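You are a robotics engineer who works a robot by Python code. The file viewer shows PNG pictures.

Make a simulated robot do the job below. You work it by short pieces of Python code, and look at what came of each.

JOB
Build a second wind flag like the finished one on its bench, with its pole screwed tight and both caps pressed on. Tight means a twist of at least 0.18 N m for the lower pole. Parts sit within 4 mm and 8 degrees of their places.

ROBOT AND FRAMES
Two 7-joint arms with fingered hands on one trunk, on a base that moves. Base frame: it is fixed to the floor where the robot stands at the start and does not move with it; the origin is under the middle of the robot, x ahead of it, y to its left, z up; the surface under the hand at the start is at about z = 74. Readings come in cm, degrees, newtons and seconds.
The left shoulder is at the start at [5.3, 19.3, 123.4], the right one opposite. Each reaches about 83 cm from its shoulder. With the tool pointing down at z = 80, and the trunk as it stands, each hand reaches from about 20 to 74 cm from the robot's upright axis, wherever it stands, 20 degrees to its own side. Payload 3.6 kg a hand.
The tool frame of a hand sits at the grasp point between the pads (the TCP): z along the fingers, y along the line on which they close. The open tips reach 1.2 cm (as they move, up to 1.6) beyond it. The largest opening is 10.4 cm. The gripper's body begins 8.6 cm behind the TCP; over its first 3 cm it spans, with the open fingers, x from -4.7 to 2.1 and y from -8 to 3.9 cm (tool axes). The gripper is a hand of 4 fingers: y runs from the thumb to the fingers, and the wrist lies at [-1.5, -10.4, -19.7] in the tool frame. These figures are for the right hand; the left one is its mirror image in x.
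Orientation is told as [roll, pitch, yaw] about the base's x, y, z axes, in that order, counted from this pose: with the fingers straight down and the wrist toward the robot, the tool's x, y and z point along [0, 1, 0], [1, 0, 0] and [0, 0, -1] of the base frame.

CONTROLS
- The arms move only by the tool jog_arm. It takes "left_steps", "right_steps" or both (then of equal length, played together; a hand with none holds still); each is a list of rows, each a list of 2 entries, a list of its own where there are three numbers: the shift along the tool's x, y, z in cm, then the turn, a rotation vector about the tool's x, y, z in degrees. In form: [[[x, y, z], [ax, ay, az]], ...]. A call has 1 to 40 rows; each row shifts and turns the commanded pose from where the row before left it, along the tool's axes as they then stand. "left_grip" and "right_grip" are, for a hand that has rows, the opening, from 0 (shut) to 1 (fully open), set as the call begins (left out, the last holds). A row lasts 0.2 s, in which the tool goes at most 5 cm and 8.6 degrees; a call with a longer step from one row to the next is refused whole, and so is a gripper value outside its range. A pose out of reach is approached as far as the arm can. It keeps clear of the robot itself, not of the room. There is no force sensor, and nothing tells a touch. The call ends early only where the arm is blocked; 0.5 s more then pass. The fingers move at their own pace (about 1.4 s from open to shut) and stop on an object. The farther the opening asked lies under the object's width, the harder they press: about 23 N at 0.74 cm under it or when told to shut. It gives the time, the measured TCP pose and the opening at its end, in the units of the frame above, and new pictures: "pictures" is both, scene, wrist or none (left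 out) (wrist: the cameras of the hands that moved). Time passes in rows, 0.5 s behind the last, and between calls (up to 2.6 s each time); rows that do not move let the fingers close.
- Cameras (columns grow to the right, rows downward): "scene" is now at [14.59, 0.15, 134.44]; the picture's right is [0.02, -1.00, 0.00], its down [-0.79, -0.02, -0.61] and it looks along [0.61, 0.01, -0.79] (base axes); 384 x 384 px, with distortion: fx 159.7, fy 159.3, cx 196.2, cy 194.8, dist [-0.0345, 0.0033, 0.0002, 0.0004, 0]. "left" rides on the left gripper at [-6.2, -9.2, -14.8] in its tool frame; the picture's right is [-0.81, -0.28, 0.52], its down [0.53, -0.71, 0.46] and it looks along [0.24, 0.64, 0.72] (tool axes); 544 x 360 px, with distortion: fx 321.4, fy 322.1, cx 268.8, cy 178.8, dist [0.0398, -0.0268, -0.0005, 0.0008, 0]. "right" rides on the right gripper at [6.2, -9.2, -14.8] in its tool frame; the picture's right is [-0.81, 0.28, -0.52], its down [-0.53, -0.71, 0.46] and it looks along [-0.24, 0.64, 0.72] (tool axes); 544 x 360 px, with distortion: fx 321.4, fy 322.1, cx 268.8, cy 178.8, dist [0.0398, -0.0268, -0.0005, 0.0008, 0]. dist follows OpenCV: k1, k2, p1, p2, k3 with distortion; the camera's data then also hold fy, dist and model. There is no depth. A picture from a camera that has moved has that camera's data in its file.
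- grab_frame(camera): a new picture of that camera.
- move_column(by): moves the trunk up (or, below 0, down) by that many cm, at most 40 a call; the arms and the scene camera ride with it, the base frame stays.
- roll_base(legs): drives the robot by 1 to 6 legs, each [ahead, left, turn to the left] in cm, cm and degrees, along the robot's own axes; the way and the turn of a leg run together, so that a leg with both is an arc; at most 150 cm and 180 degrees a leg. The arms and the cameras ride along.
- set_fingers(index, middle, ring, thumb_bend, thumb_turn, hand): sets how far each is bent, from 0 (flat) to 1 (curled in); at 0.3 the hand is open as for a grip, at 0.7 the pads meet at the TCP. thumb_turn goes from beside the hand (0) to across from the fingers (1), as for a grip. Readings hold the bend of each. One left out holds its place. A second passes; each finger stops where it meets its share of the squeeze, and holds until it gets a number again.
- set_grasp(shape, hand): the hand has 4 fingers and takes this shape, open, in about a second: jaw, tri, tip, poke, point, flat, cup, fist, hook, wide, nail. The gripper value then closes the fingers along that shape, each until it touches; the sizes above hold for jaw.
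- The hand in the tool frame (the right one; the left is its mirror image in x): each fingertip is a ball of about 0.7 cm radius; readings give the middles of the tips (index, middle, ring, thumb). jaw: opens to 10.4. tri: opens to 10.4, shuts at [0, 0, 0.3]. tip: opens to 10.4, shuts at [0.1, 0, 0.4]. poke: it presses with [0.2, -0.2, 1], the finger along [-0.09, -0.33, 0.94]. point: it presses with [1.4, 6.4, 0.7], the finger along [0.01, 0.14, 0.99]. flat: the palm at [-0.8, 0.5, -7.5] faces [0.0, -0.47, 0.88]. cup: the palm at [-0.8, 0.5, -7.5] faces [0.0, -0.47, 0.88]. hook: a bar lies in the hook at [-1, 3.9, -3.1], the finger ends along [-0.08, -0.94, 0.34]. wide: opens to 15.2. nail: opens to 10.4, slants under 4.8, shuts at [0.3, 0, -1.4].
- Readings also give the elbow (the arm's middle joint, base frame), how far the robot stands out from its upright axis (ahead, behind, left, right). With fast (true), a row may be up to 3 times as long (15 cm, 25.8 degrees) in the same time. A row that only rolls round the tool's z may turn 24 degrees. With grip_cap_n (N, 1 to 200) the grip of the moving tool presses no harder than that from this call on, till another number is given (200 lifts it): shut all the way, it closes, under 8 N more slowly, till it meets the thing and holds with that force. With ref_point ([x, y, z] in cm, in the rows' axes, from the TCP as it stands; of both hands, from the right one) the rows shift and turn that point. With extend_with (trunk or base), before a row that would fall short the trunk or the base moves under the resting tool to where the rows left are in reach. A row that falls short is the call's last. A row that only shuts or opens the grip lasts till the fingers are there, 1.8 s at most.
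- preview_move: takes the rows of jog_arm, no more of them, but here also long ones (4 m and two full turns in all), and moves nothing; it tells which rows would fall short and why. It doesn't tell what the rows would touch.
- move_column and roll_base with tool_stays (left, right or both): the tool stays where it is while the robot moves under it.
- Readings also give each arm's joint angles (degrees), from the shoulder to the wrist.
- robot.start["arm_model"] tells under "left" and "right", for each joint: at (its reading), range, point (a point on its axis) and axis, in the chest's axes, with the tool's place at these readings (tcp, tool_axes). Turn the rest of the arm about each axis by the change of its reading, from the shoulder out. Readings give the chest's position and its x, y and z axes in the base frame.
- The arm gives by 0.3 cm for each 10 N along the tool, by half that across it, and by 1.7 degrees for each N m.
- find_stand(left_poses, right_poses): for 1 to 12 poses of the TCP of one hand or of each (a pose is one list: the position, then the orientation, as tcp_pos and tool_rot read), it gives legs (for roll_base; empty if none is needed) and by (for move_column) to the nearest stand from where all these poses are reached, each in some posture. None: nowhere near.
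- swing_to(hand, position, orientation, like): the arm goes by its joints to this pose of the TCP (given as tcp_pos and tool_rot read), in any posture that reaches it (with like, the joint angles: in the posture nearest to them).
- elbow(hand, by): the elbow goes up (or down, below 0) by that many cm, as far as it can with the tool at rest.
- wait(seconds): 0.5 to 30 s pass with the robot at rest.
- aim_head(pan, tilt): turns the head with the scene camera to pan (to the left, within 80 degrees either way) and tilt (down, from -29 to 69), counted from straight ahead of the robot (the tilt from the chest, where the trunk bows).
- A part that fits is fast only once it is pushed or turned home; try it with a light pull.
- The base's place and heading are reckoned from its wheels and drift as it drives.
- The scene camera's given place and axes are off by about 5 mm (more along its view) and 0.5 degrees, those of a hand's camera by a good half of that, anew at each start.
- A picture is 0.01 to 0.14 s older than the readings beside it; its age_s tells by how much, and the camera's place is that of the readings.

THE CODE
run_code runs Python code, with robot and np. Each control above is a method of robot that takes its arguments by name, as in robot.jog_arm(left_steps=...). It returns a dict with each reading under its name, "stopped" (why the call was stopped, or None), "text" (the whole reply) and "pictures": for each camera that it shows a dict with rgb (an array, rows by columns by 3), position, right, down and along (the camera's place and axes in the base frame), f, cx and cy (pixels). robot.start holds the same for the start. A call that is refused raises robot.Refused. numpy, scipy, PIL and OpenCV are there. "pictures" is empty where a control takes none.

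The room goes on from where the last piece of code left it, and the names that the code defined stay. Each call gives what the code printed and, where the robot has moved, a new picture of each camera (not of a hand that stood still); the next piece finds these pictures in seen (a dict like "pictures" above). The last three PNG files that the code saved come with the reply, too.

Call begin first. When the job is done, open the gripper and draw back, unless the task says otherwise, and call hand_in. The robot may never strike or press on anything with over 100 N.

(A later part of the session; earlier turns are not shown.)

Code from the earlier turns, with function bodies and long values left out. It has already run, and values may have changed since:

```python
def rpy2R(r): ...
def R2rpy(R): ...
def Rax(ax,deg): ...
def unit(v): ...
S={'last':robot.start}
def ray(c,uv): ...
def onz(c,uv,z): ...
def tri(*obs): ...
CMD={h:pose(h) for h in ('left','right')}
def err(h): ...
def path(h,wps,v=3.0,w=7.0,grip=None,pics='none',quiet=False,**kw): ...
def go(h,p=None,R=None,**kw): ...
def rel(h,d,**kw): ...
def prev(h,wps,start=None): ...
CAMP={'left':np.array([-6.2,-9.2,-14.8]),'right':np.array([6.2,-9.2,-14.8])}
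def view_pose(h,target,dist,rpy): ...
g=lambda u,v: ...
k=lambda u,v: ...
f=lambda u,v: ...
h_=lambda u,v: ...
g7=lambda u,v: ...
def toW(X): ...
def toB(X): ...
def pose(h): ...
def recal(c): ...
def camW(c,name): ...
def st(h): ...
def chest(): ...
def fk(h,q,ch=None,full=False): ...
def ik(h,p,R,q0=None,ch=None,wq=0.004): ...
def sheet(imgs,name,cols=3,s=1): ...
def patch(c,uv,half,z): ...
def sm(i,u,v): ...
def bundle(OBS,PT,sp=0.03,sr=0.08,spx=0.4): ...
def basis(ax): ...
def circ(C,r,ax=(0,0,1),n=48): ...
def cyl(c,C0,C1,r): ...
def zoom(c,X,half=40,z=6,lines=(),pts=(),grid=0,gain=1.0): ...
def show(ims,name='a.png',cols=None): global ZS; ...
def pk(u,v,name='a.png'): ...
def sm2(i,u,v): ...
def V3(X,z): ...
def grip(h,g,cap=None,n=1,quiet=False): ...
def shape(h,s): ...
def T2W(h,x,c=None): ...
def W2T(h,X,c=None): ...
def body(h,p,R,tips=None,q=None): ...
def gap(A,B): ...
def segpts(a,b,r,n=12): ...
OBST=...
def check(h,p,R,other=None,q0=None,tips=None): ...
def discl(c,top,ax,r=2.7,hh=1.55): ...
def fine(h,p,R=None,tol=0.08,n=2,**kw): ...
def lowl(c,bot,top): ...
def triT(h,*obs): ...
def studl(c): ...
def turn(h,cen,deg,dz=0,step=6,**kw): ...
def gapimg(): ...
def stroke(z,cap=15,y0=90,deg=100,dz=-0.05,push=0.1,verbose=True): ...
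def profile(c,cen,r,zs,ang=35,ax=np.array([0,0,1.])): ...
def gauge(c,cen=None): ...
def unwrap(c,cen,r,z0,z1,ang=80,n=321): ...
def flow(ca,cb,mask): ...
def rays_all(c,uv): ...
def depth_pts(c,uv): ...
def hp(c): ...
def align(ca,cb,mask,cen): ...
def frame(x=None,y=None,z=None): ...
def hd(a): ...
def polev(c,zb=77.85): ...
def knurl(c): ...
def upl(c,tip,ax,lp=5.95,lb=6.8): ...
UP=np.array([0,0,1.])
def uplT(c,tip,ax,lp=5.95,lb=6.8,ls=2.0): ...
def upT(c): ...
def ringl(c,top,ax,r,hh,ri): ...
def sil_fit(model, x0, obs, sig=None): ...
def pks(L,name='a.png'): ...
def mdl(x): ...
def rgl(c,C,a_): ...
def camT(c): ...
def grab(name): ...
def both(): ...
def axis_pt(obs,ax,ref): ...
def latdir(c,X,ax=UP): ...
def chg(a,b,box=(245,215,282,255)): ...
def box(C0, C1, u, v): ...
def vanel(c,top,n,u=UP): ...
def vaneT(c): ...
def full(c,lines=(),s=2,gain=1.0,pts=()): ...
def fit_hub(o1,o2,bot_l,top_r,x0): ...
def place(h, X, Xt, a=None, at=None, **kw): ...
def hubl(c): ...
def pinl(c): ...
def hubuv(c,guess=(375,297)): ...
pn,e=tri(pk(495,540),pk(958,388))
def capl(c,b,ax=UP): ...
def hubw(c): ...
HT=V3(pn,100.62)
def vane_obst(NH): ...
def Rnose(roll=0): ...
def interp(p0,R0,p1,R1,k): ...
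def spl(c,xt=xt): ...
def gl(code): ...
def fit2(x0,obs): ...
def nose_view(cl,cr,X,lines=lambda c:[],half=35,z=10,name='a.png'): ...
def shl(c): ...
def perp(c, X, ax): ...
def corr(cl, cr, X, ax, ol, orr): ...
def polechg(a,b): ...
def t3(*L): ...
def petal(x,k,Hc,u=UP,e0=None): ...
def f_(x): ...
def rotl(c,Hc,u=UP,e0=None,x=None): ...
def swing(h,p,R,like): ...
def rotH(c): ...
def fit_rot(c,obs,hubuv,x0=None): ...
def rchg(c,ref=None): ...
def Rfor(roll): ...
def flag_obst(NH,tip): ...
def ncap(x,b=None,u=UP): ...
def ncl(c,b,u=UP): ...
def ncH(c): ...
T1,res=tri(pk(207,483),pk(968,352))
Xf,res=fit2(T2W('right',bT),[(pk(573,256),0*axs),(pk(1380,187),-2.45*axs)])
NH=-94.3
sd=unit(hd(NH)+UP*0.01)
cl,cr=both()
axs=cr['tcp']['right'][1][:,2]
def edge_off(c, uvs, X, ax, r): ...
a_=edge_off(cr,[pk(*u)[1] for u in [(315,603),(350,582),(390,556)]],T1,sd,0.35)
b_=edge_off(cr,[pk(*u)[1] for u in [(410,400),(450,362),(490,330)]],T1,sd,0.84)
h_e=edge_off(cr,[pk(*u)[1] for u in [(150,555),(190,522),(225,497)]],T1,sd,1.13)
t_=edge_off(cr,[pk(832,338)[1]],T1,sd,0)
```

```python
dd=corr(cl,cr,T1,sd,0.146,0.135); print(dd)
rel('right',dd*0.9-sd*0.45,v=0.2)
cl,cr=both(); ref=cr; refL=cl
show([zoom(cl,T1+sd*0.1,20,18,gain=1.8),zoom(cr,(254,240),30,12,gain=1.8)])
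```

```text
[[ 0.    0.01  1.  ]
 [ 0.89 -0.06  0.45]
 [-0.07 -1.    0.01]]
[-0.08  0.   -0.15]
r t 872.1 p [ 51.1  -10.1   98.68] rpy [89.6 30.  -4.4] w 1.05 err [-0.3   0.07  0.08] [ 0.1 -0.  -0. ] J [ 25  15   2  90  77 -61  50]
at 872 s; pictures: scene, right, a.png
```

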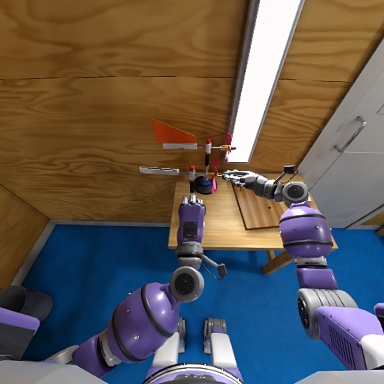

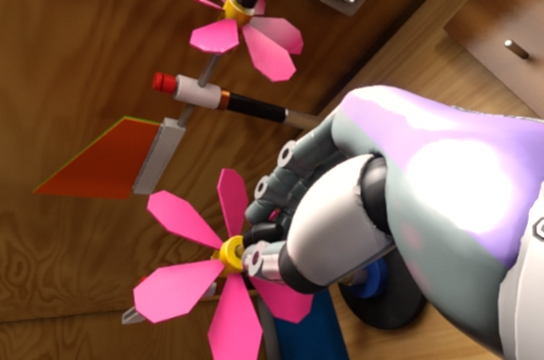

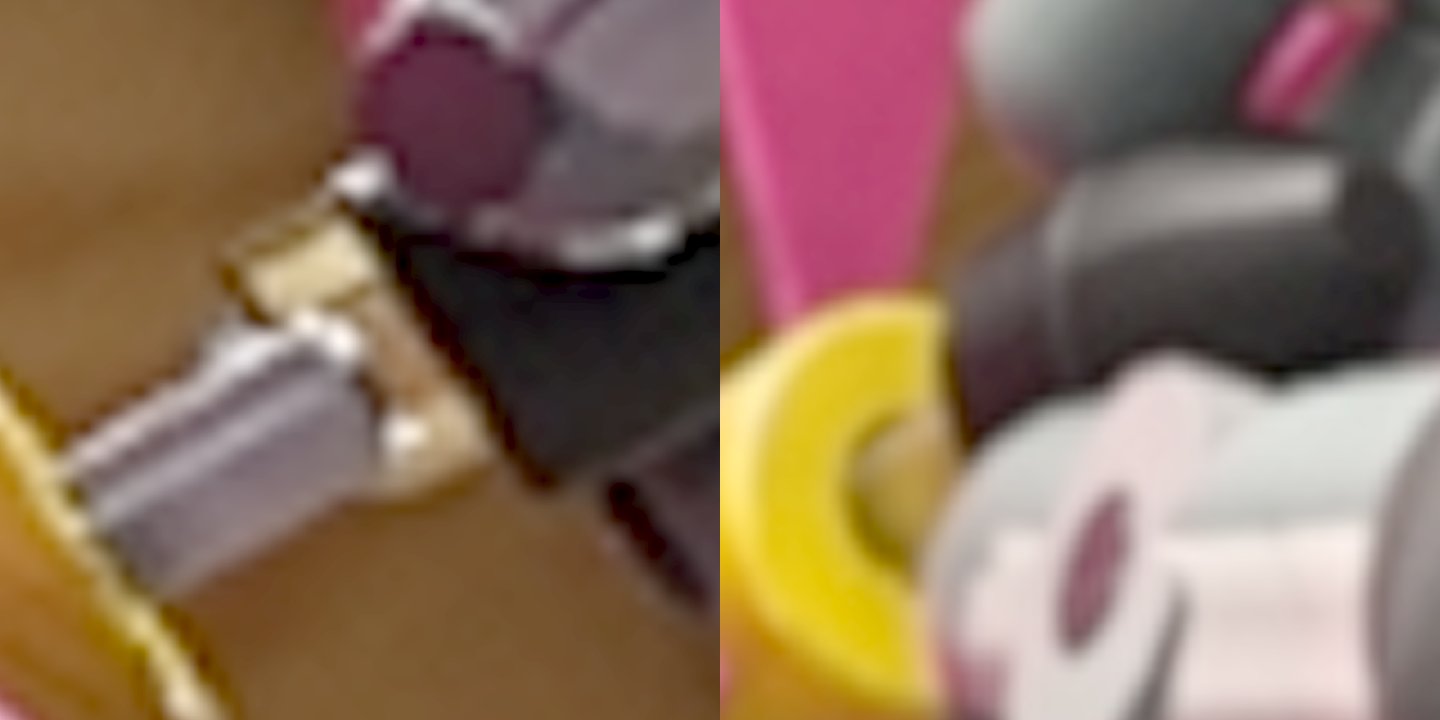

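```python
a_=edge_off(cr,[pk(*u)[1] for u in [(875,440),(905,420),(935,400)]],T1,sd,0.35)
b_=edge_off(cr,[pk(*u)[1] for u in [(965,268),(1000,240),(1040,210)]],T1,sd,0.84)
h_e=edge_off(cr,[pk(*u)[1] for u in [(730,372),(770,340)]],T1,sd,1.13)
print(a_,b_,h_e)
oR=b_.mean()-a_.mean()
if abs(oR)>0.04: 
    dd=corr(cl,cr,T1,sd,0.02,oR); print(dd); rel('right',dd*0.8,v=0.2,quiet=True)
ims=[]
for s_ in (0.3,0.25,0.25):
    rel('right',-sd*s_,v=0.12,quiet=True)
    cl,cr=both(); ch_=chg(ref,cr,(256,220,284,240)); pc=polechg(refL,cl); print(ch_,pc,err('right')[0].round(2))
    ims+=[zoom(cl,T1-sd*0.3,24,10,gain=1.8),zoom(cr,(254,240),30,8,gain=1.6)]
    if max(abs(ch_[0]),abs(ch_[1]))>1.3 or max(abs(pc[0]),abs(pc[1]))>1: break
show(ims[0::2]+ims[1::2],cols=len(ims)//2)
```

```text
[-0.15 -0.15 -0.15] [-0.18 -0.17 -0.16] [-0.19 -0.18]
(-0.11, -0.02, 0.967) (-0.14, -0.01, 0.994) [-0.18  0.    0.11]
(1.06, -0.48, 0.991) (-0.13, -0.05, 0.995) [-0.1   0.16  0.12]
(1.09, -0.53, 0.99) (-0.1, 0.03, 0.998) [-0.14  0.02  0.14]
at 875 s; pictures: scene, right, a.png
```

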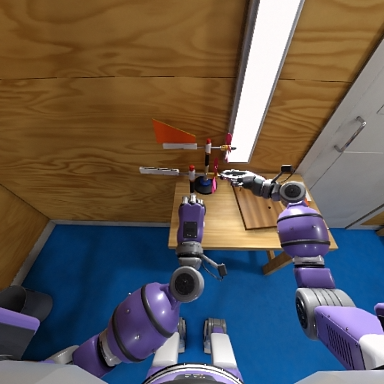

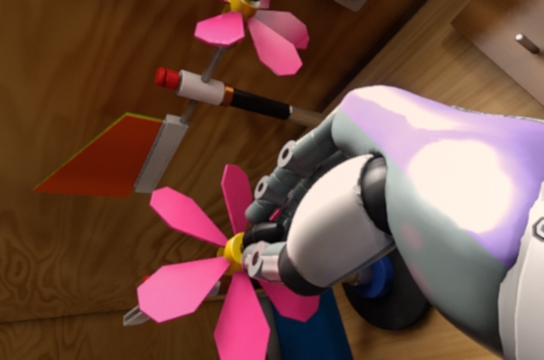

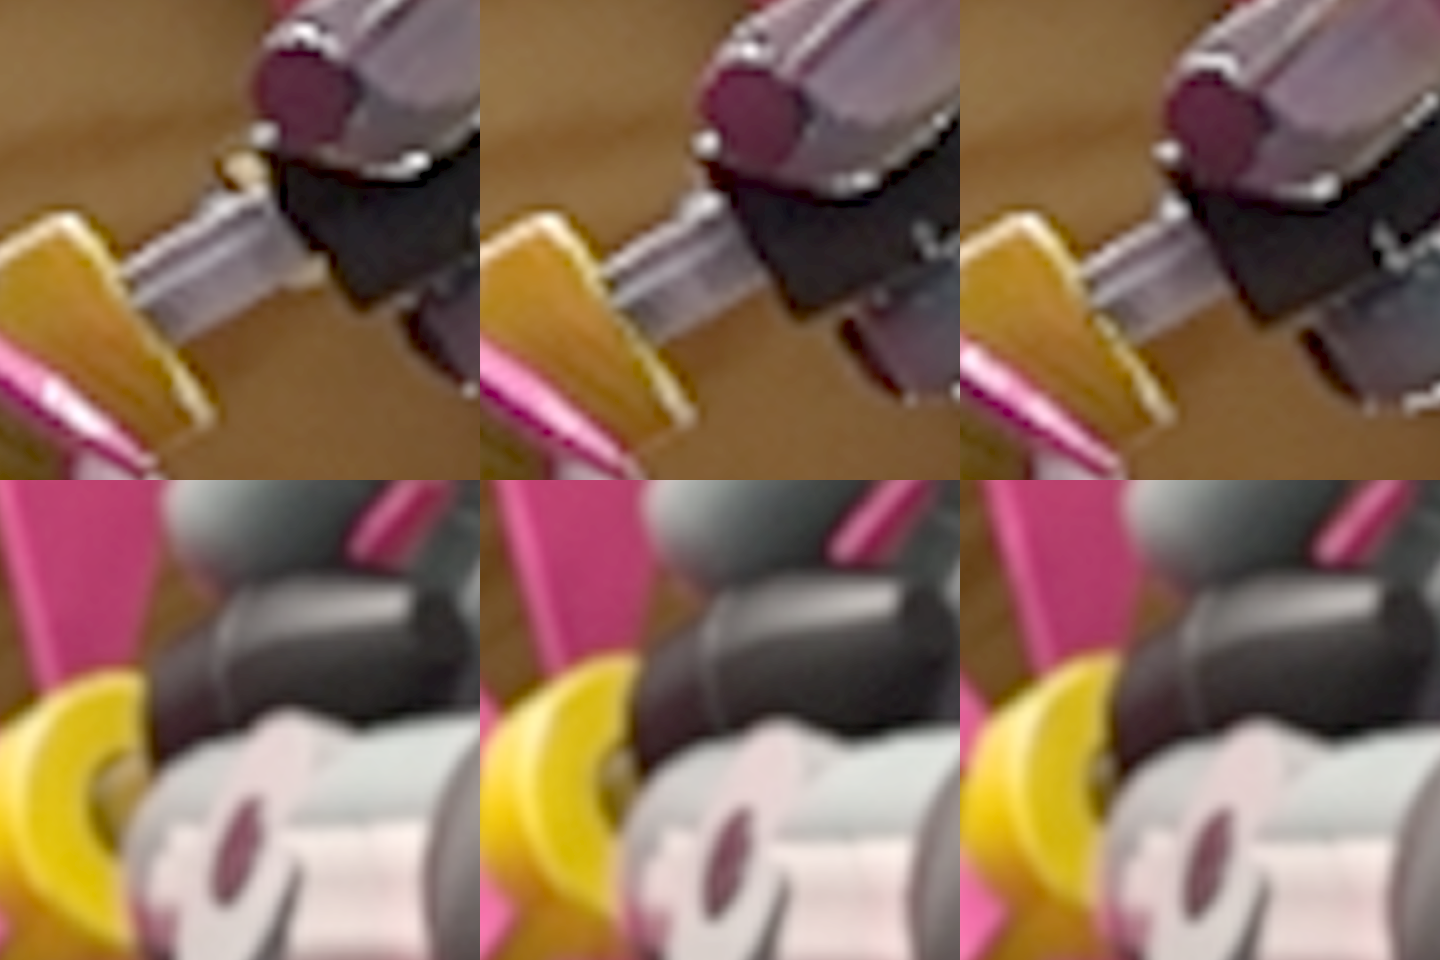

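```python
ims=[]
for s_ in (0.25,0.25,0.2,0.15):
    rel('right',-sd*s_,v=0.12,quiet=True)
    cl,cr=both(); ch_=chg(ref,cr,(256,220,284,240)); pc=polechg(refL,cl); print(ch_,pc,err('right')[0].round(2))
    ims+=[zoom(cl,T1-sd*0.8,24,7.5 if False else 7,gain=1.8),zoom(cr,(254,240),24,7,gain=1.6)]
    if max(abs(ch_[0]),abs(ch_[1]))>2.5 or max(abs(pc[0]),abs(pc[1]))>1: break
show(ims[0::2]+ims[1::2],cols=len(ims)//2)
```

```text
(1.17, -0.56, 0.99) (-0.15, 0.02, 0.994) [0.02 0.16 0.15]
(0.83, -0.42, 0.985) (-0.18, 0.08, 0.993) [-0.11 -0.02  0.12]
(-0.48, 1.28, 0.968) (-0.15, 0.05, 0.994) [-0.15 -0.03  0.14]
(-0.14, 0.96, 0.979) (-0.59, 0.39, 0.981) [-0.16 -0.15  0.15]
at 879 s; pictures: scene, right, a.png
```

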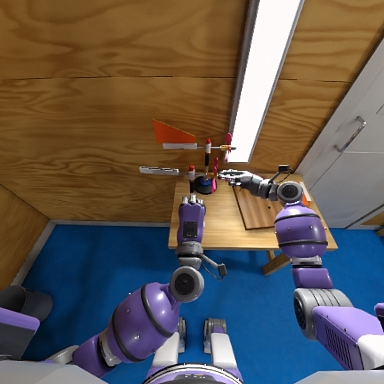

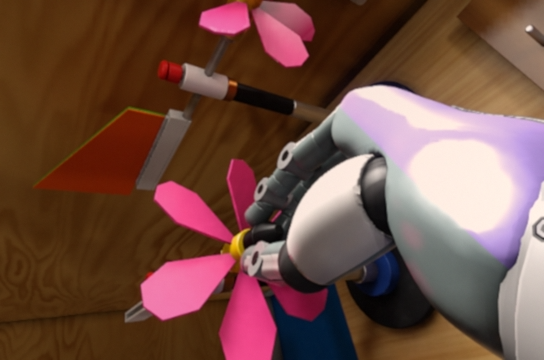

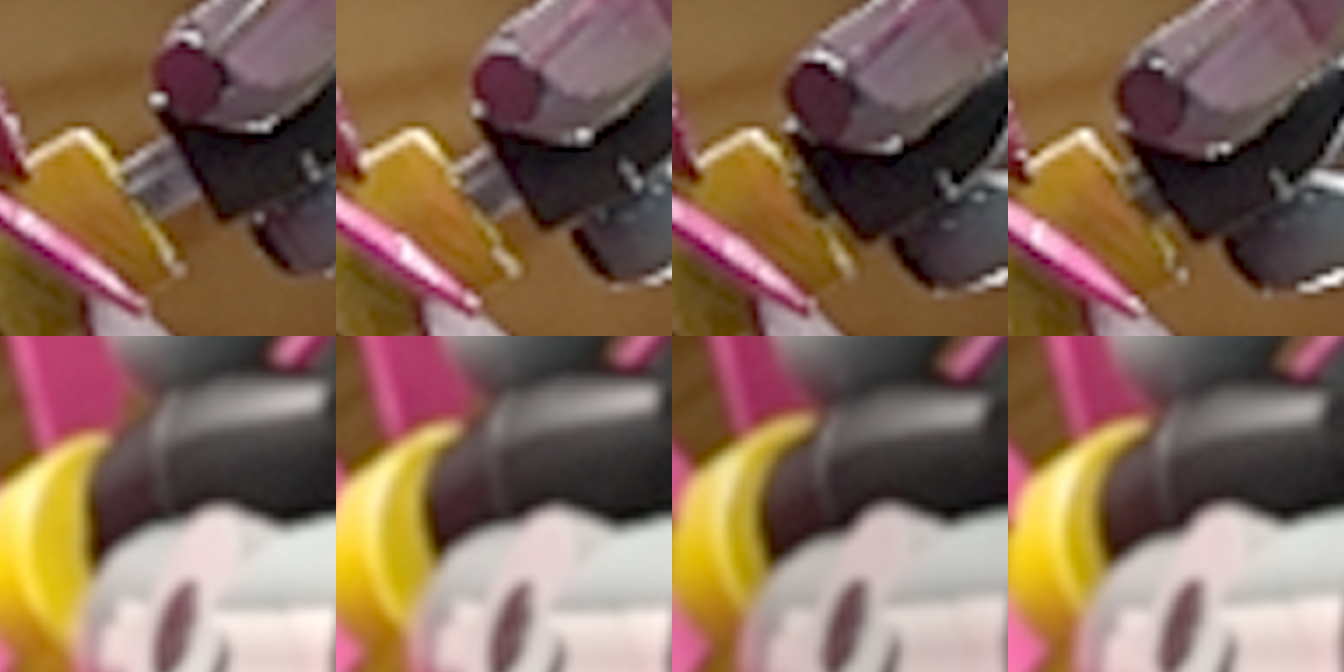

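```python
rel('right',sd*0.06,v=0.1,quiet=True)
grip('right',0.36,n=3)
rel('right',sd*1.5,v=0.4,quiet=True)
rel('right',sd*7,v=1.5)
cl,cr=both(); cBefore=cl
show([zoom(cl,T1-sd*1.5+[0,-1,0],55,12,gain=1.6)])
```

```text
grip 0.36 w 3.72 tips [[0.91, 2.55, 0.41], [-0.89, 2.54, 0.36], [-2.5, -0.69, -5.59], [-0.06, -2.73, 0.28]] bend [0.55, 0.56, 0.95, 0.56, 1.0]
r t 883.4 p [ 50.71 -17.08  98.68] rpy [89.5 29.9 -4.5] w 3.72 err [-0.17 -0.02  0.01] [-0.  -0.1 -0.1] J [ 25  21   7  85  85 -66  44]
at 883 s; pictures: scene, right, a.png
```

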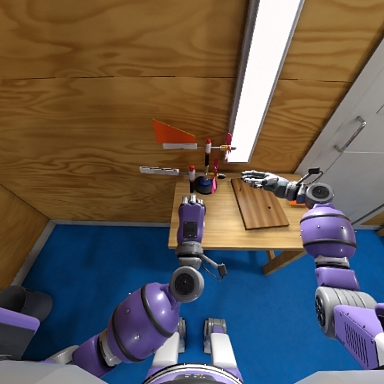

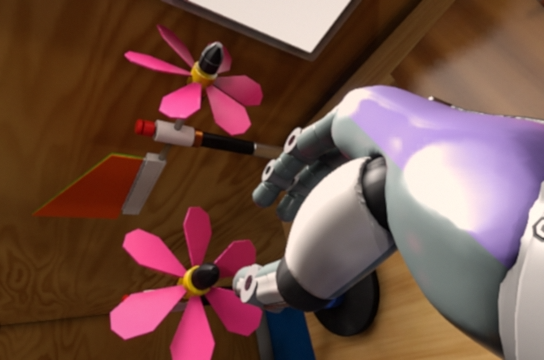

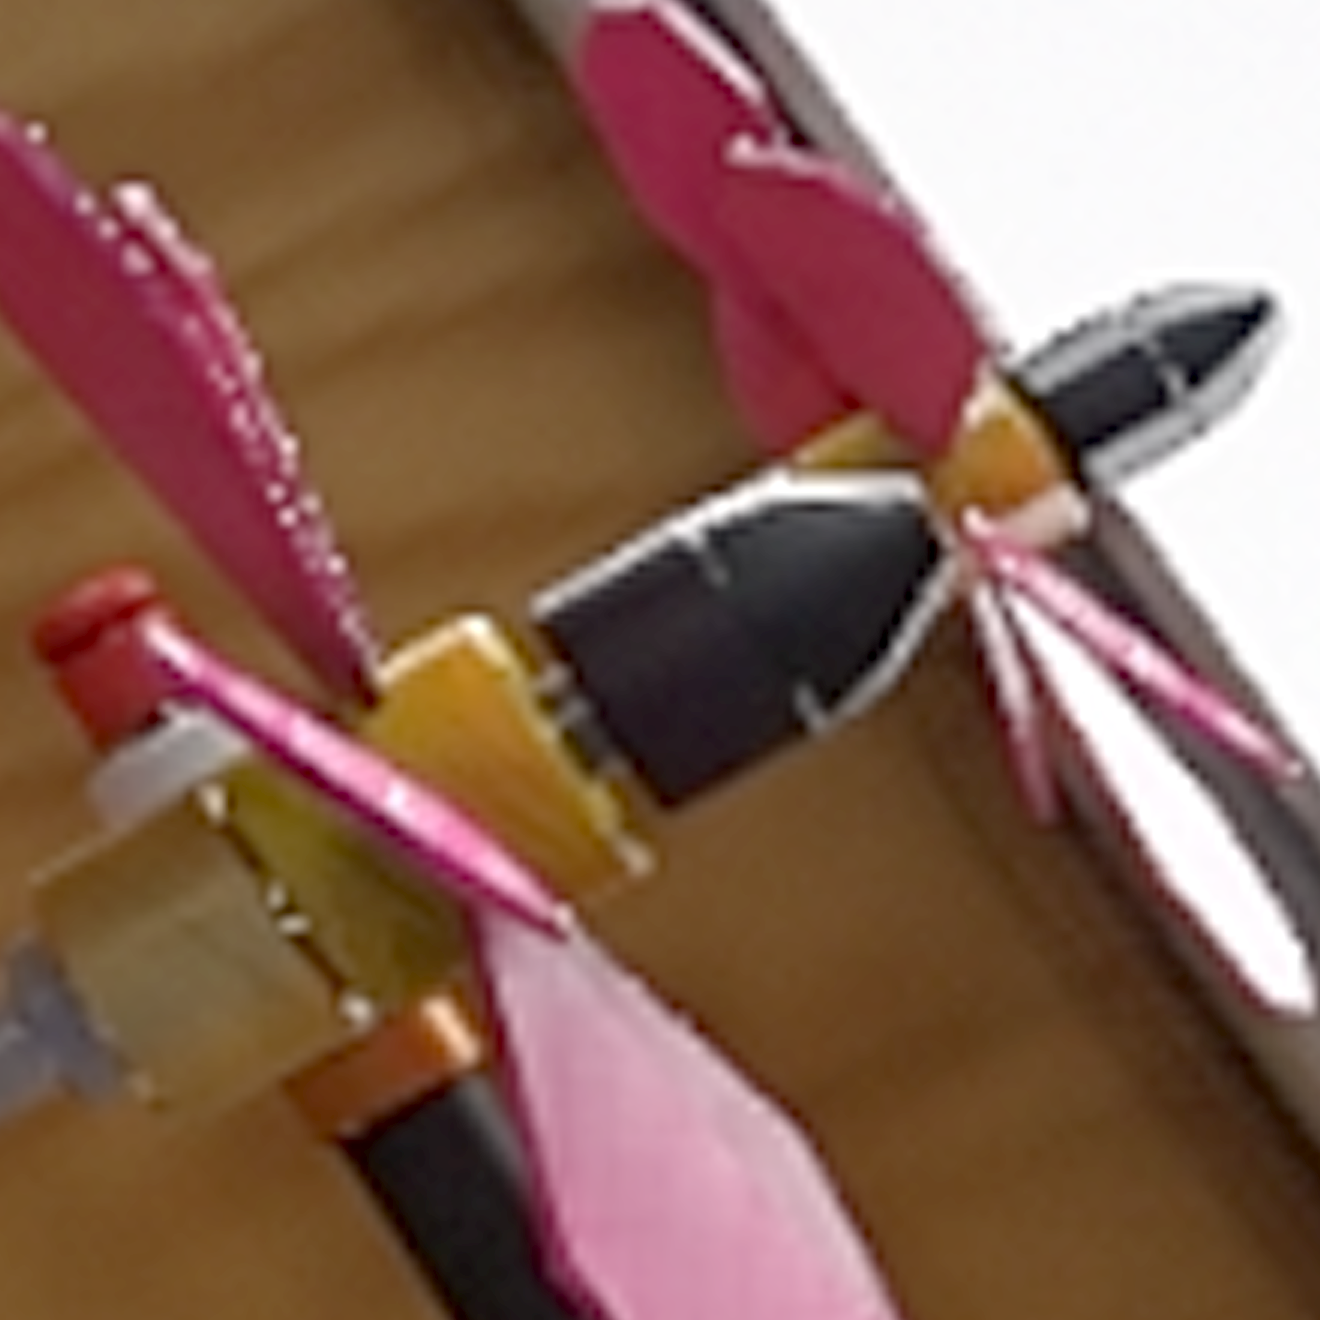

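```python
ct,res=tri(pk(945,525),(cr,np.array([212,270.]))); print(ct,res)
vane_obst(NH); flag_obst(NH,T1)
def Rtail(roll,nh=None):
    z_=hd(NH if nh is None else nh); y_=np.cross(UP,z_)*np.cos(np.radians(roll))-UP*np.sin(np.radians(roll)); return frame(y=y_,z=z_)
Rt=Rtail(30); print(Rt.round(2))
BE=V3(pn,98.65)-hd(NH)*18.8; print(BE)
p_,R_=CMD['left']; pa=np.array([38,18,99.5]); pb=BE-hd(NH)*7
q=None
for p,R in interp(p_,R_,pa,R_,2)+interp(pa,R_,np.array([46,29,99.]),Rt,5)+[(pb,Rt),(BE-hd(NH)*1,Rt)]: q=check('left',p,R,q0=q)
prev('left',[(pa,R_),(np.array([46,29,99.]),Rt),(pb,Rt),(BE-hd(NH)*1,Rt)])
```

```text
[51.14 -9.86 98.75] [0.21 0.21]
[[-0.5   0.86 -0.07]
 [ 0.04 -0.06 -1.  ]
 [-0.87 -0.5   0.  ]]
[53.63 20.96 98.65]
l [38.4   9.19 99.62] q [ -1  30 -43 127  95  51 -91] e0.00 other24.9 table22.9 {'model': np.float64(25.8), 'wall': np.float64(35.8), 'base': np.float64(23.7), 'vane': np.float64(11.8), 'pole': np.float64(12.7), 'rotor': np.float64(13.4)}
l [38.  18.  99.5] q [ -8  45 -34 129  96  51 -76] e0.00 other33.4 table99.0 {'model': np.float64(26.3), 'wall': np.float64(35.9), 'base': np.float64(26.9), 'vane': np.float64(13.0), 'pole': np.float64(18.4), 'rotor': np.float64(21.7)}
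l [39.6 20.2 99.4] q [ -6  59 -27 134 126  44 -65] e0.00 other35.1 table99.0 {'model': np.float64(24.9), 'wall': np.float64(34.2), 'base': np.float64(27.3), 'vane': np.float64(11.7), 'pole': np.float64(19.1), 'rotor': np.float64(23.4)}
l [41.2 22.4 99.3] q [ -6  73 -19 129 147  28 -46] e0.00 other37.0 table99.0 {'model': np.float64(23.4), 'wall': np.float64(31.9), 'base': np.float64(27.5), 'vane': np.float64(10.3), 'pole': np.float64(20.2), 'rotor': np.float64(25.2)}
l [42.8 24.6 99.2] q [  6  79 -25 115 162   2 -32] e0.00 other39.0 table99.0 {'model': np.float64(22.2), 'wall': np.float64(29.4), 'base': np.float64(27.8), 'vane': np.float64(9.0), 'pole': np.float64(21.5), 'rotor': np.float64(27.3)}
l [44.4 26.8 99.1] q [ 26  74 -39  95 154 -28  -5] e0.01 other41.1 table99.0 {'model': np.float64(21.7), 'wall': np.float64(27.2), 'base': np.float64(28.0), 'vane': np.float64(8.4), 'pole': np.float64(23.1), 'rotor': np.float64(29.5)}
l [46. 29. 99.] q [ 40  63 -45  69 154 -59   9] e0.01 other43.3 table99.0 {'model': np.float64(21.7), 'wall': np.float64(25.0), 'base': np.float64(28.7), 'vane': np.float64(8.4), 'pole': np.float64(25.0), 'rotor': np.float64(31.8)}
l [54.15 27.94 98.65] q [ 59  46 -51  41 146 -69  10] e0.01 other42.6 table99.0 {'model': np.float64(14.8), 'wall': np.float64(16.9), 'base': np.float64(27.1), 'vane': np.float64(4.3), 'pole': np.float64(23.4), 'rotor': np.float64(31.3)}
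l [53.7  21.96 98.65] q [ 54  49 -52  59 146 -55  15] e0.00 other36.6 table99.0 {'model': np.float64(11.7), 'wall': np.float64(17.2), 'base': np.float64(23.5), 'vane': np.float64(-1.4), 'pole': np.float64(17.4), 'rotor': np.float64(25.3)}
every row is in reach
left fingertips at the last pose, as now bent (base frame): [[45.9, 44.1, 99.1], [45.1, 44.0, 97.6], [44.2, 44.2, 96.1], [45.2, 44.4, 98.4]]
at 883 s; pictures: scene
```

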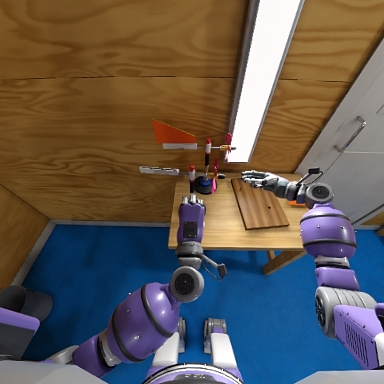

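```python
pa=np.array([34,24,100.]); Ra=rpy2R([0,-60,-10]); pb2=np.array([42,30,100.])
qa=ik('left',pa,Ra)[0]; qb=ik('left',pb2,Rt,q0=[25,21,7,85,85,-66,44])[0]; print(qa.round(0),qb.round(0))
for t in np.linspace(0,1,7):
    q=qa+(qb-qa)*t; p,R=fk('left',q); check('left',p,R,q0=q)
q=qb
for p in (pb,BE-hd(NH)*1): q=check('left',p,Rt,q0=q)
```

```text
[ -7.  76. -45. 129.  89.  65. -48.] [ 19.  34.  20.  78. 101. -87.  32.]
l [ 34.  24. 100.] q [ -7  76 -45 129  89  65 -48] e0.00 other40.3 table99.0 {'model': np.float64(31.1), 'wall': np.float64(39.9), 'base': np.float64(31.4), 'vane': np.float64(17.6), 'pole': np.float64(25.6), 'rotor': np.float64(28.7)}
l [39.71 22.44 97.18] q [ -3  69 -34 121  91  40 -35] e0.00 other37.3 table99.0 {'model': np.float64(25.7), 'wall': np.float64(33.6), 'base': np.float64(26.3), 'vane': np.float64(11.6), 'pole': np.float64(21.0), 'rotor': np.float64(25.5)}
l [44.38 23.33 95.47] q [  1  62 -23 112  93  14 -21] e0.00 other37.6 table99.0 {'model': np.float64(21.4), 'wall': np.float64(28.8), 'base': np.float64(24.2), 'vane': np.float64(7.6), 'pole': np.float64(19.7), 'rotor': np.float64(25.8)}
l [47.18 25.53 95.01] q [  6  55 -12 104  95 -11  -8] e0.00 other39.7 table99.0 {'model': np.float64(19.4), 'wall': np.float64(25.3), 'base': np.float64(24.7), 'vane': np.float64(5.8), 'pole': np.float64(21.0), 'rotor': np.float64(28.0)}
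l [47.63 27.77 95.73] q [ 10  48  -1  95  97 -36   5] e0.00 other42.0 table99.0 {'model': np.float64(20.2), 'wall': np.float64(24.3), 'base': np.float64(26.3), 'vane': np.float64(6.7), 'pole': np.float64(23.2), 'rotor': np.float64(30.4)}
l [45.78 29.26 97.49] q [ 15  41  10  86  99 -62  19] e0.00 other43.5 table99.0 {'model': np.float64(22.4), 'wall': np.float64(25.6), 'base': np.float64(28.3), 'vane': np.float64(8.7), 'pole': np.float64(25.2), 'rotor': np.float64(31.9)}
l [ 42.  30. 100.] q [ 19  34  20  78 101 -87  32] e0.00 other44.6 table99.0 {'model': np.float64(25.2), 'wall': np.float64(29.0), 'base': np.float64(31.0), 'vane': np.float64(12.2), 'pole': np.float64(27.0), 'rotor': np.float64(33.0)}
l [54.15 27.94 98.65] q [ 50  29   8  41  91 -86  20] e0.01 other42.6 table99.0 {'model': np.float64(14.8), 'wall': np.float64(16.9), 'base': np.float64(27.1), 'vane': np.float64(4.3), 'pole': np.float64(23.4), 'rotor': np.float64(31.3)}
l [53.7  21.96 98.65] q [ 41  24   7  59  90 -80  29] e0.00 other36.6 table99.0 {'model': np.float64(11.7), 'wall': np.float64(17.2), 'base': np.float64(23.5), 'vane': np.float64(-1.4), 'pole': np.float64(17.4), 'rotor': np.float64(25.3)}
at 883 s; pictures: none, as the robot has not moved
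```

```python
pa=np.array([33,31,100.]); Ra=rpy2R([0,-60,-20]); pb2=np.array([38,33,100.])
qa=ik('left',pa,Ra,q0=qa)[0]; qb=ik('left',pb2,Rt,q0=[25,30,7,85,85,-66,44])[0]; print(qa.round(0),qb.round(0))
mg=min(gap(body('left',*fk('left',qa+(qb-qa)*t)),OBST['vane']) for t in np.linspace(0,1,11)); print(mg)
assert mg>9
path('left',[(np.array([36,12,100.]),None),(pa,Ra)],v=2.5,w=6)
swing('left',pb2,Rt,qb)
shape('left','poke'); grip('left',0,cap=200,n=2)
go('left',BE-hd(NH)*6,Rt,v=2)
cl=grab('left'); show([full(cl,vanel(cl,np.array(HT),hd(NH)),s=2)])
```

```text
[-10.  91. -47. 118.  78.  71. -20.] [ 12.  37.  25.  79. 106. -90.  30.]
13.255919936523833
l t 886.4 p [ 32.87  31.06 100.12] rpy [ -0.5 -59.7 -19.5] w 0.0 err [-0.13  0.06  0.12] [-0.1  0.4  0.1] J [-26  92 -32 118  78  72 -21]
l t 890.2 p [ 38.03  32.96 100.1 ] rpy [-90.1  29.9  -4.3] w 0.0 err [ 0.03 -0.04  0.1 ] [-0.1 -0.1  0. ] J [ 12  37  25  79 106 -89  29]
None
grip 0 w 0.0 tips [[-0.34, 0.11, 0.3], [0.91, -0.34, -4.66], [2.47, -0.71, -5.64], [-0.74, -0.26, -4.09]] bend [0.71, 0.93, 0.95, 1.0, 1.0]
l t 894.9 p [54.25 26.94 98.71] rpy [-90.1  29.9  -4.4] w 0.0 err [0.17 0.   0.06] [-0.1 -0.1 -0.1] J [ 48  30   4  44  94 -84  21]
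at 895 s; pictures: scene, left, a.png
```

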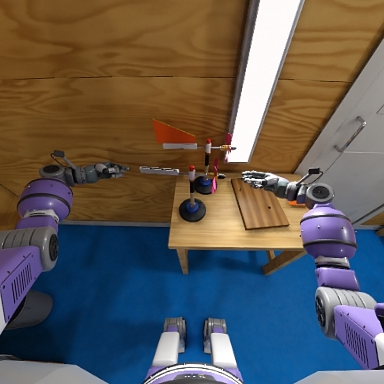

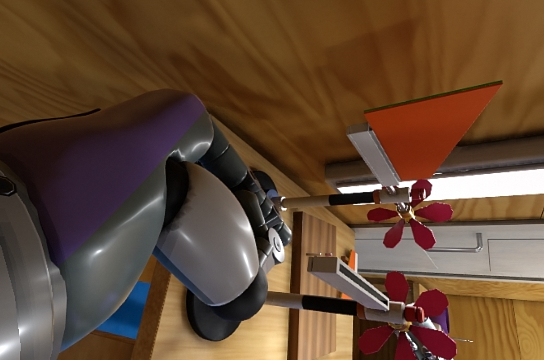

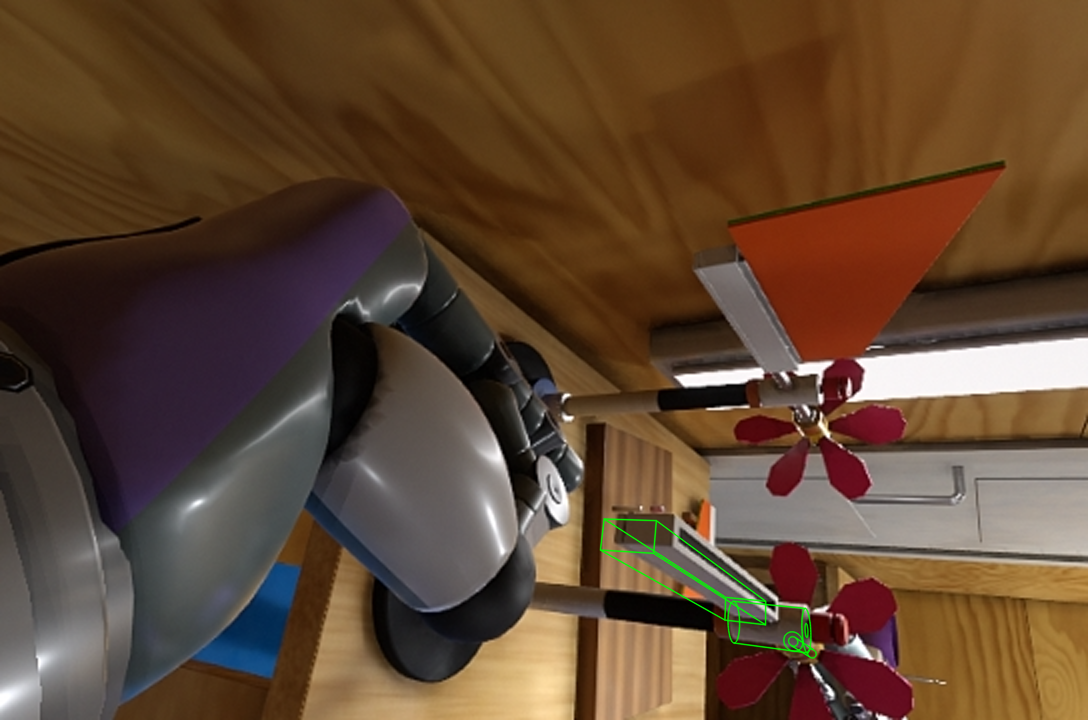

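```python
cA=cl
go('left',BE-hd(NH)*4+np.array([-6,0,-3.5]),Rt,v=2); cB=grab('left')
show([zoom(c,BE+[0,-1,0.3],40,9,gain=1.5) for c in (cA,cB)])
```

```text
l t 896.2 p [47.83 24.76 95.11] rpy [-90.   29.9  -4.1] w 0.0 err [-0.1  -0.19 -0.04] [-0.  -0.1  0.2] J [ 30  28   9  64  97 -80  24]
at 896 s; pictures: scene, left, a.png
```

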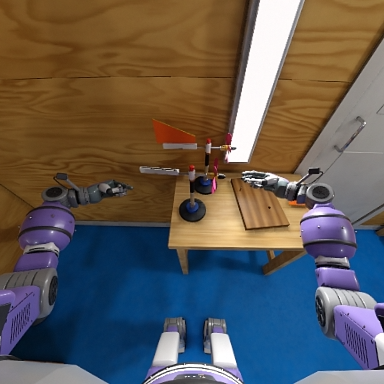

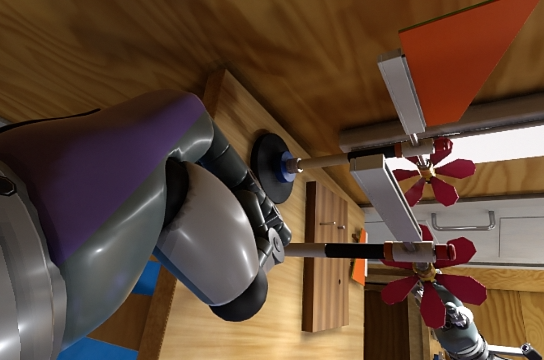

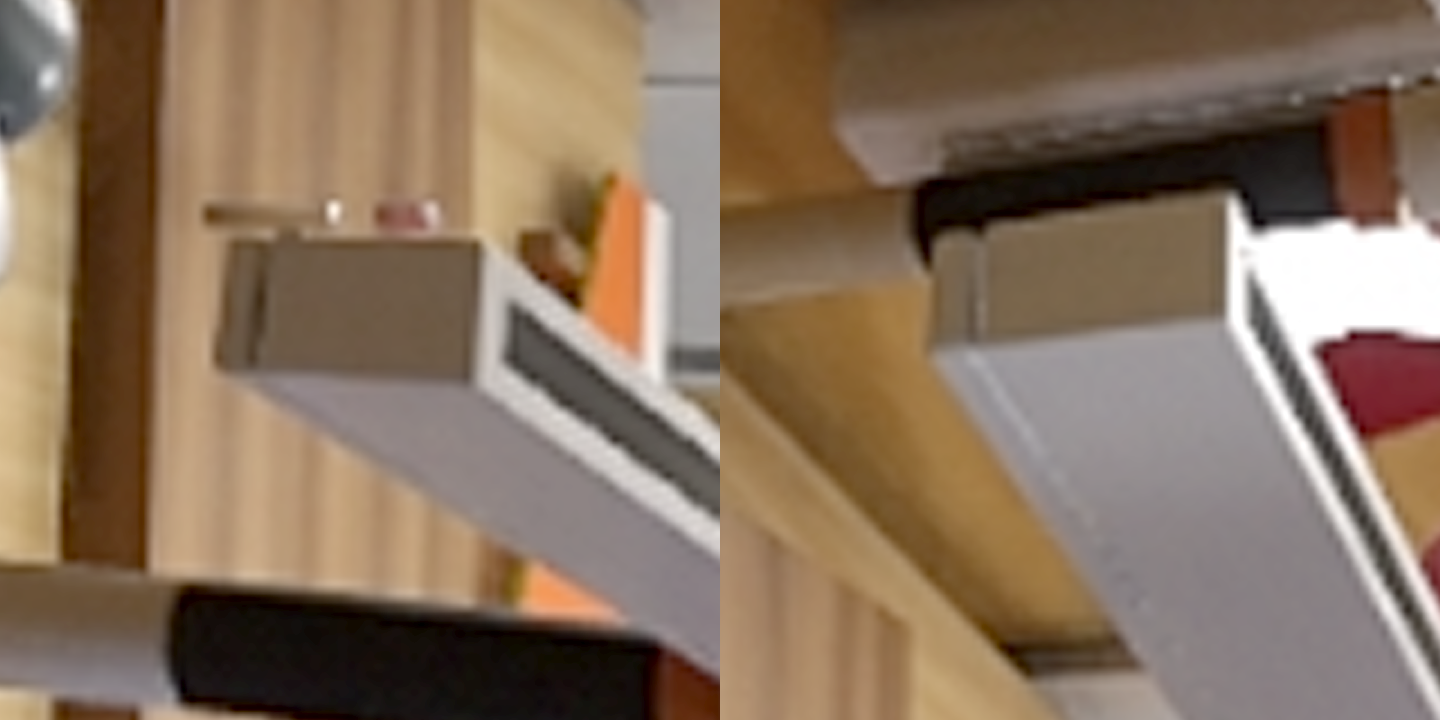

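```python
Cn=[tri(pk(*a),pk(*b)) for a,b in [((232,240),(930,233)),((484,243),(1229,192)),((473,380),(1226,320)),((216,369),(930,350))]]
for X,r_ in Cn: print(X,r_)
BE=np.mean([X for X,_ in Cn],0); print(BE, BE-V3(pn,98.7))
zt=(Cn[1][0][2]+Cn[2][0][2])/2
for u in [(510,300),(503,358),(484,243),(473,380),(720,445),(720,510)]: print(onz(*pk(u[0]-0.01,u[1]),zt))
```

```text
[54.39 20.84 98.12] [0.06 0.06]
[ 54.41  20.82 100.27] [0. 0.]
[ 53.4   20.81 100.24] [0. 0.]
[53.36 20.95 98.17] [0.02 0.02]
[53.89 20.86 99.2 ] [ 1.67 18.64  0.5 ]
[ 54.1   20.19 100.25]
[ 53.65  20.28 100.25]
[ 54.42  20.77 100.25]
[ 53.39  20.87 100.25]
[ 53.85  14.94 100.25]
[ 53.3   14.92 100.25]
at 896 s; pictures: none, as the robot has not moved
```

```python
tL=np.array(S['last']['left_fingertips'][0]); print(tL)
def tipto(h,X,R,**kw):
    t=np.array(S['last'][h+'_fingertips'][0]); fine(h,X-R@t,R,**kw)
tipto('left',BE-hd(NH)*2.0,Rt,v=1.5)
shape('right','poke'); grip('right',0,cap=200,n=2)
Rr=Rnose(30)
CT=np.array([51.2,-9.85,98.75])
go('right',CT+hd(NH)*4+np.array([-5,0,-3.5]),Rr,v=2); cA=grab('right')
go('right',CT+hd(NH)*3.5,Rr,v=2); cl,cB=both()
show([zoom(c,CT,35,10,gain=1.6) for c in (cA,cB)])
show([zoom(cl,BE,45,8,gain=1.5,pts=[T2W('left',tL,cl),BE],lines=[np.array([BE,BE-hd(NH)*3])])],'b.png')
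```

```text
[-0.34  0.11  0.3 ]
l t 898.2 p [53.77 23.24 98.93] rpy [-90.   29.9  -4.1] w 0.0 err [0.03 0.05 0.  ] [-0.  -0.1  0.2] J [ 42  27   5  57  93 -80  28]
grip 0 w 0.02 tips [[0.37, -0.88, -0.11], [-0.94, -0.38, -4.7], [-2.46, -0.64, -5.6], [1.59, 0.91, -3.86]] bend [0.74, 0.93, 0.95, 1.0, 0.86]
r t 902.1 p [ 45.84 -13.9   95.29] rpy [90.1 30.  -4.3] w 0.02 err [-0.06 -0.07  0.04] [ 0.1 -0.  -0. ] J [ 14  17   8  93  84 -63  42]
r t 903.3 p [ 50.88 -13.24  98.8 ] rpy [89.9 29.9 -4.3] w 0.02 err [-0.06  0.1   0.05] [-0.1 -0.1  0. ] J [ 24  18   4  89  81 -63  47]
at 903 s; pictures: scene, right, left, a.png, b.png
```

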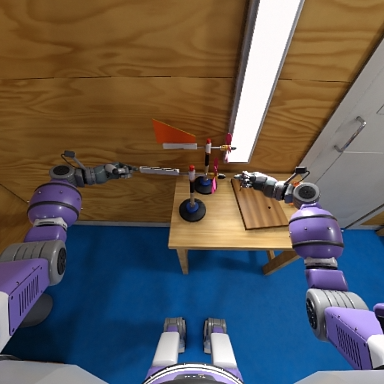

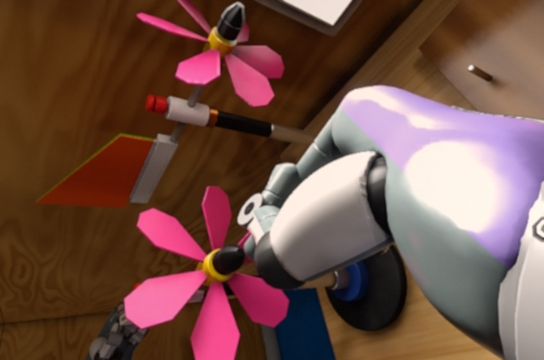

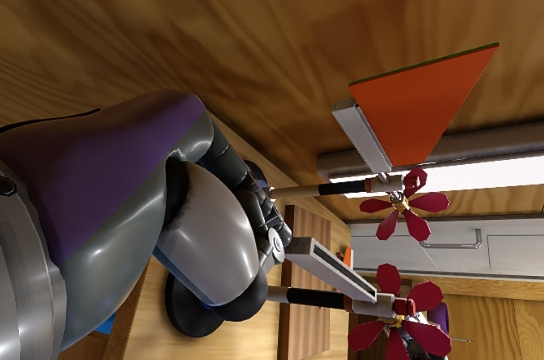

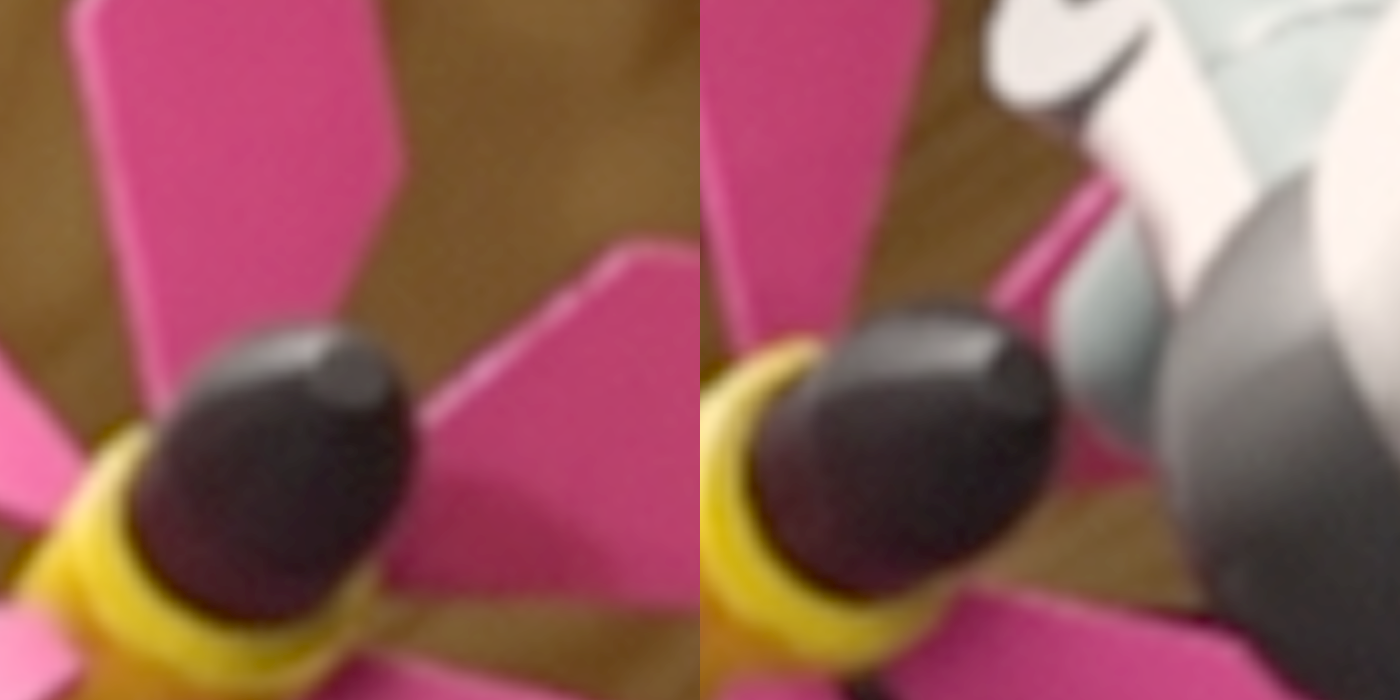

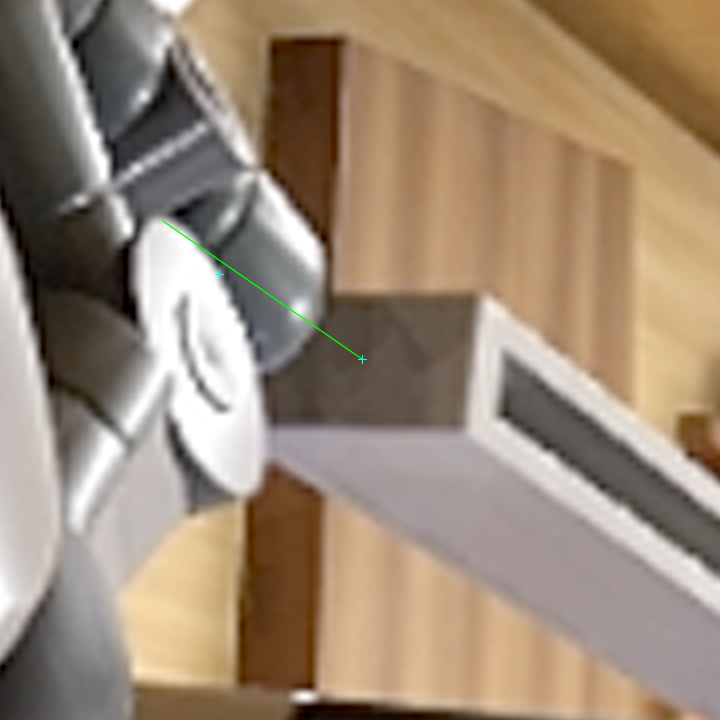

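```python
CT,res=tri(pk(348,378),pk(1025,370)); print(CT,res)
rel('right',hd(NH)*4,v=2,quiet=True)
shape('right','jaw'); grip('right',0,cap=10,n=2)
shape('right','poke'); print(S['last']['right_fingertips']); grip('right',0,cap=200,n=2)
```

```text
[51.25 -9.39 98.63] [0.04 0.04]
grip 0 w 2.01 tips [[0.64, 4.79, 0.66], [-1.09, 0.19, 0.17], [-2.84, 2.6, 0.04], [0.19, 0.67, -0.15]] bend [0.37, 0.72, 0.56, 0.76, 1.0]
[[0.21, 0.55, 0.42], [-0.84, -0.24, -4.23], [-2.51, -0.62, -5.06], [1.08, 0.06, -3.94]]
grip 0 w 0.0 tips [[0.16, 0.13, 0.3], [-0.88, -0.32, -4.61], [-2.46, -0.72, -5.45], [0.66, -0.26, -4.11]] bend [0.71, 0.93, 0.95, 1.0, 1.0]
at 913 s; pictures: scene, right
```

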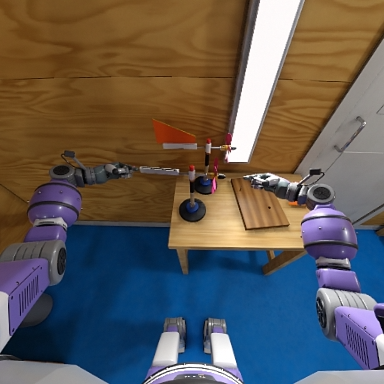

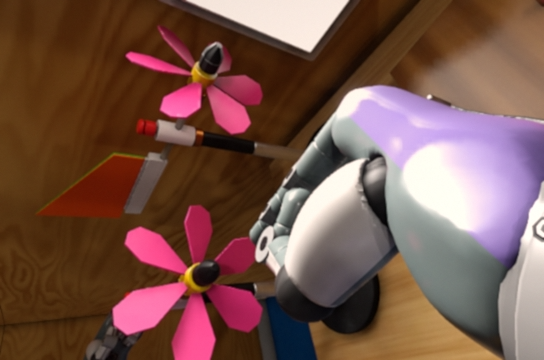

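```python
oA,oB=pk(348,378),pk(1025,370)
Rv=Rax(UP,-40)@Rnose(50)
p,R=view_pose('right',CT,25,R2rpy(Rv)); print((p+R@CAMP['right']-CT).round(1))
p_,R_=CMD['right']; q=None
for pp,RR in interp(p_,R_,p,R,3): q=check('right',pp,RR,q0=q)
```

```text
[-21.9  -8.9   8. ]
r [ 47.25 -14.39  97.71] q [ 11  12  10 105  69 -58  63] e0.00 other35.9 table18.6 {'model': np.float64(13.4), 'wall': np.float64(25.3), 'base': np.float64(23.1), 'vane': np.float64(5.2), 'pole': np.float64(15.0), 'rotor': np.float64(6.6)}
r [ 43.87 -11.45  96.67] q [  0  -2  11 119  48 -56  77] e0.00 other33.9 table17.5 {'model': np.float64(17.0), 'wall': np.float64(29.9), 'base': np.float64(21.3), 'vane': np.float64(6.3), 'pole': np.float64(13.7), 'rotor': np.float64(4.2)}
r [40.49 -8.51 95.63] q [-10 -21   8 128  28 -53  83] e0.00 other32.4 table16.5 {'model': np.float64(20.8), 'wall': np.float64(33.6), 'base': np.float64(20.4), 'vane': np.float64(9.4), 'pole': np.float64(13.6), 'rotor': np.float64(4.2)}
at 913 s; pictures: none, as the robot has not moved
```

```python
Rv=Rax(UP,-22)@Rnose(45)
p,R=view_pose('right',CT,25,R2rpy(Rv)); print((p+R@CAMP['right']-CT).round(1))
p=p+np.array([0,-1.5,0]); check('right',p,R)
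go('right',p,R,v=2,w=6); cC=grab('right')
go('right',CT+hd(NH)*4.0,Rr,v=2,w=6); cD=grab('right')
show([zoom(c,CT,35,10,gain=1.8) for c in (cC,cD)])
```

```text
[-18.7 -15.    7.2]
r [ 41.01 -13.51  94.92] q [ -2   1  15 118  57 -61  72] e0.00 other36.8 table15.8 {'model': np.float64(20.0), 'wall': np.float64(32.4), 'base': np.float64(22.3), 'vane': np.float64(10.1), 'pole': np.float64(17.0), 'rotor': np.float64(7.5)}
r t 914.7 p [ 40.79 -13.59  95.03] rpy [ 89.9  45.  -26.5] w 0.0 err [-0.22 -0.08  0.11] [-0.1  0.  -0.1] J [ -5  11   9 118  58 -51  79]
r t 916.4 p [ 50.91 -13.29  98.9 ] rpy [90.  29.7 -3.9] w 0.0 err [-0.05  0.09  0.27] [-0.  -0.3  0.4] J [ 24  21   2  88  84 -61  47]
at 916 s; pictures: scene, right, a.png
```

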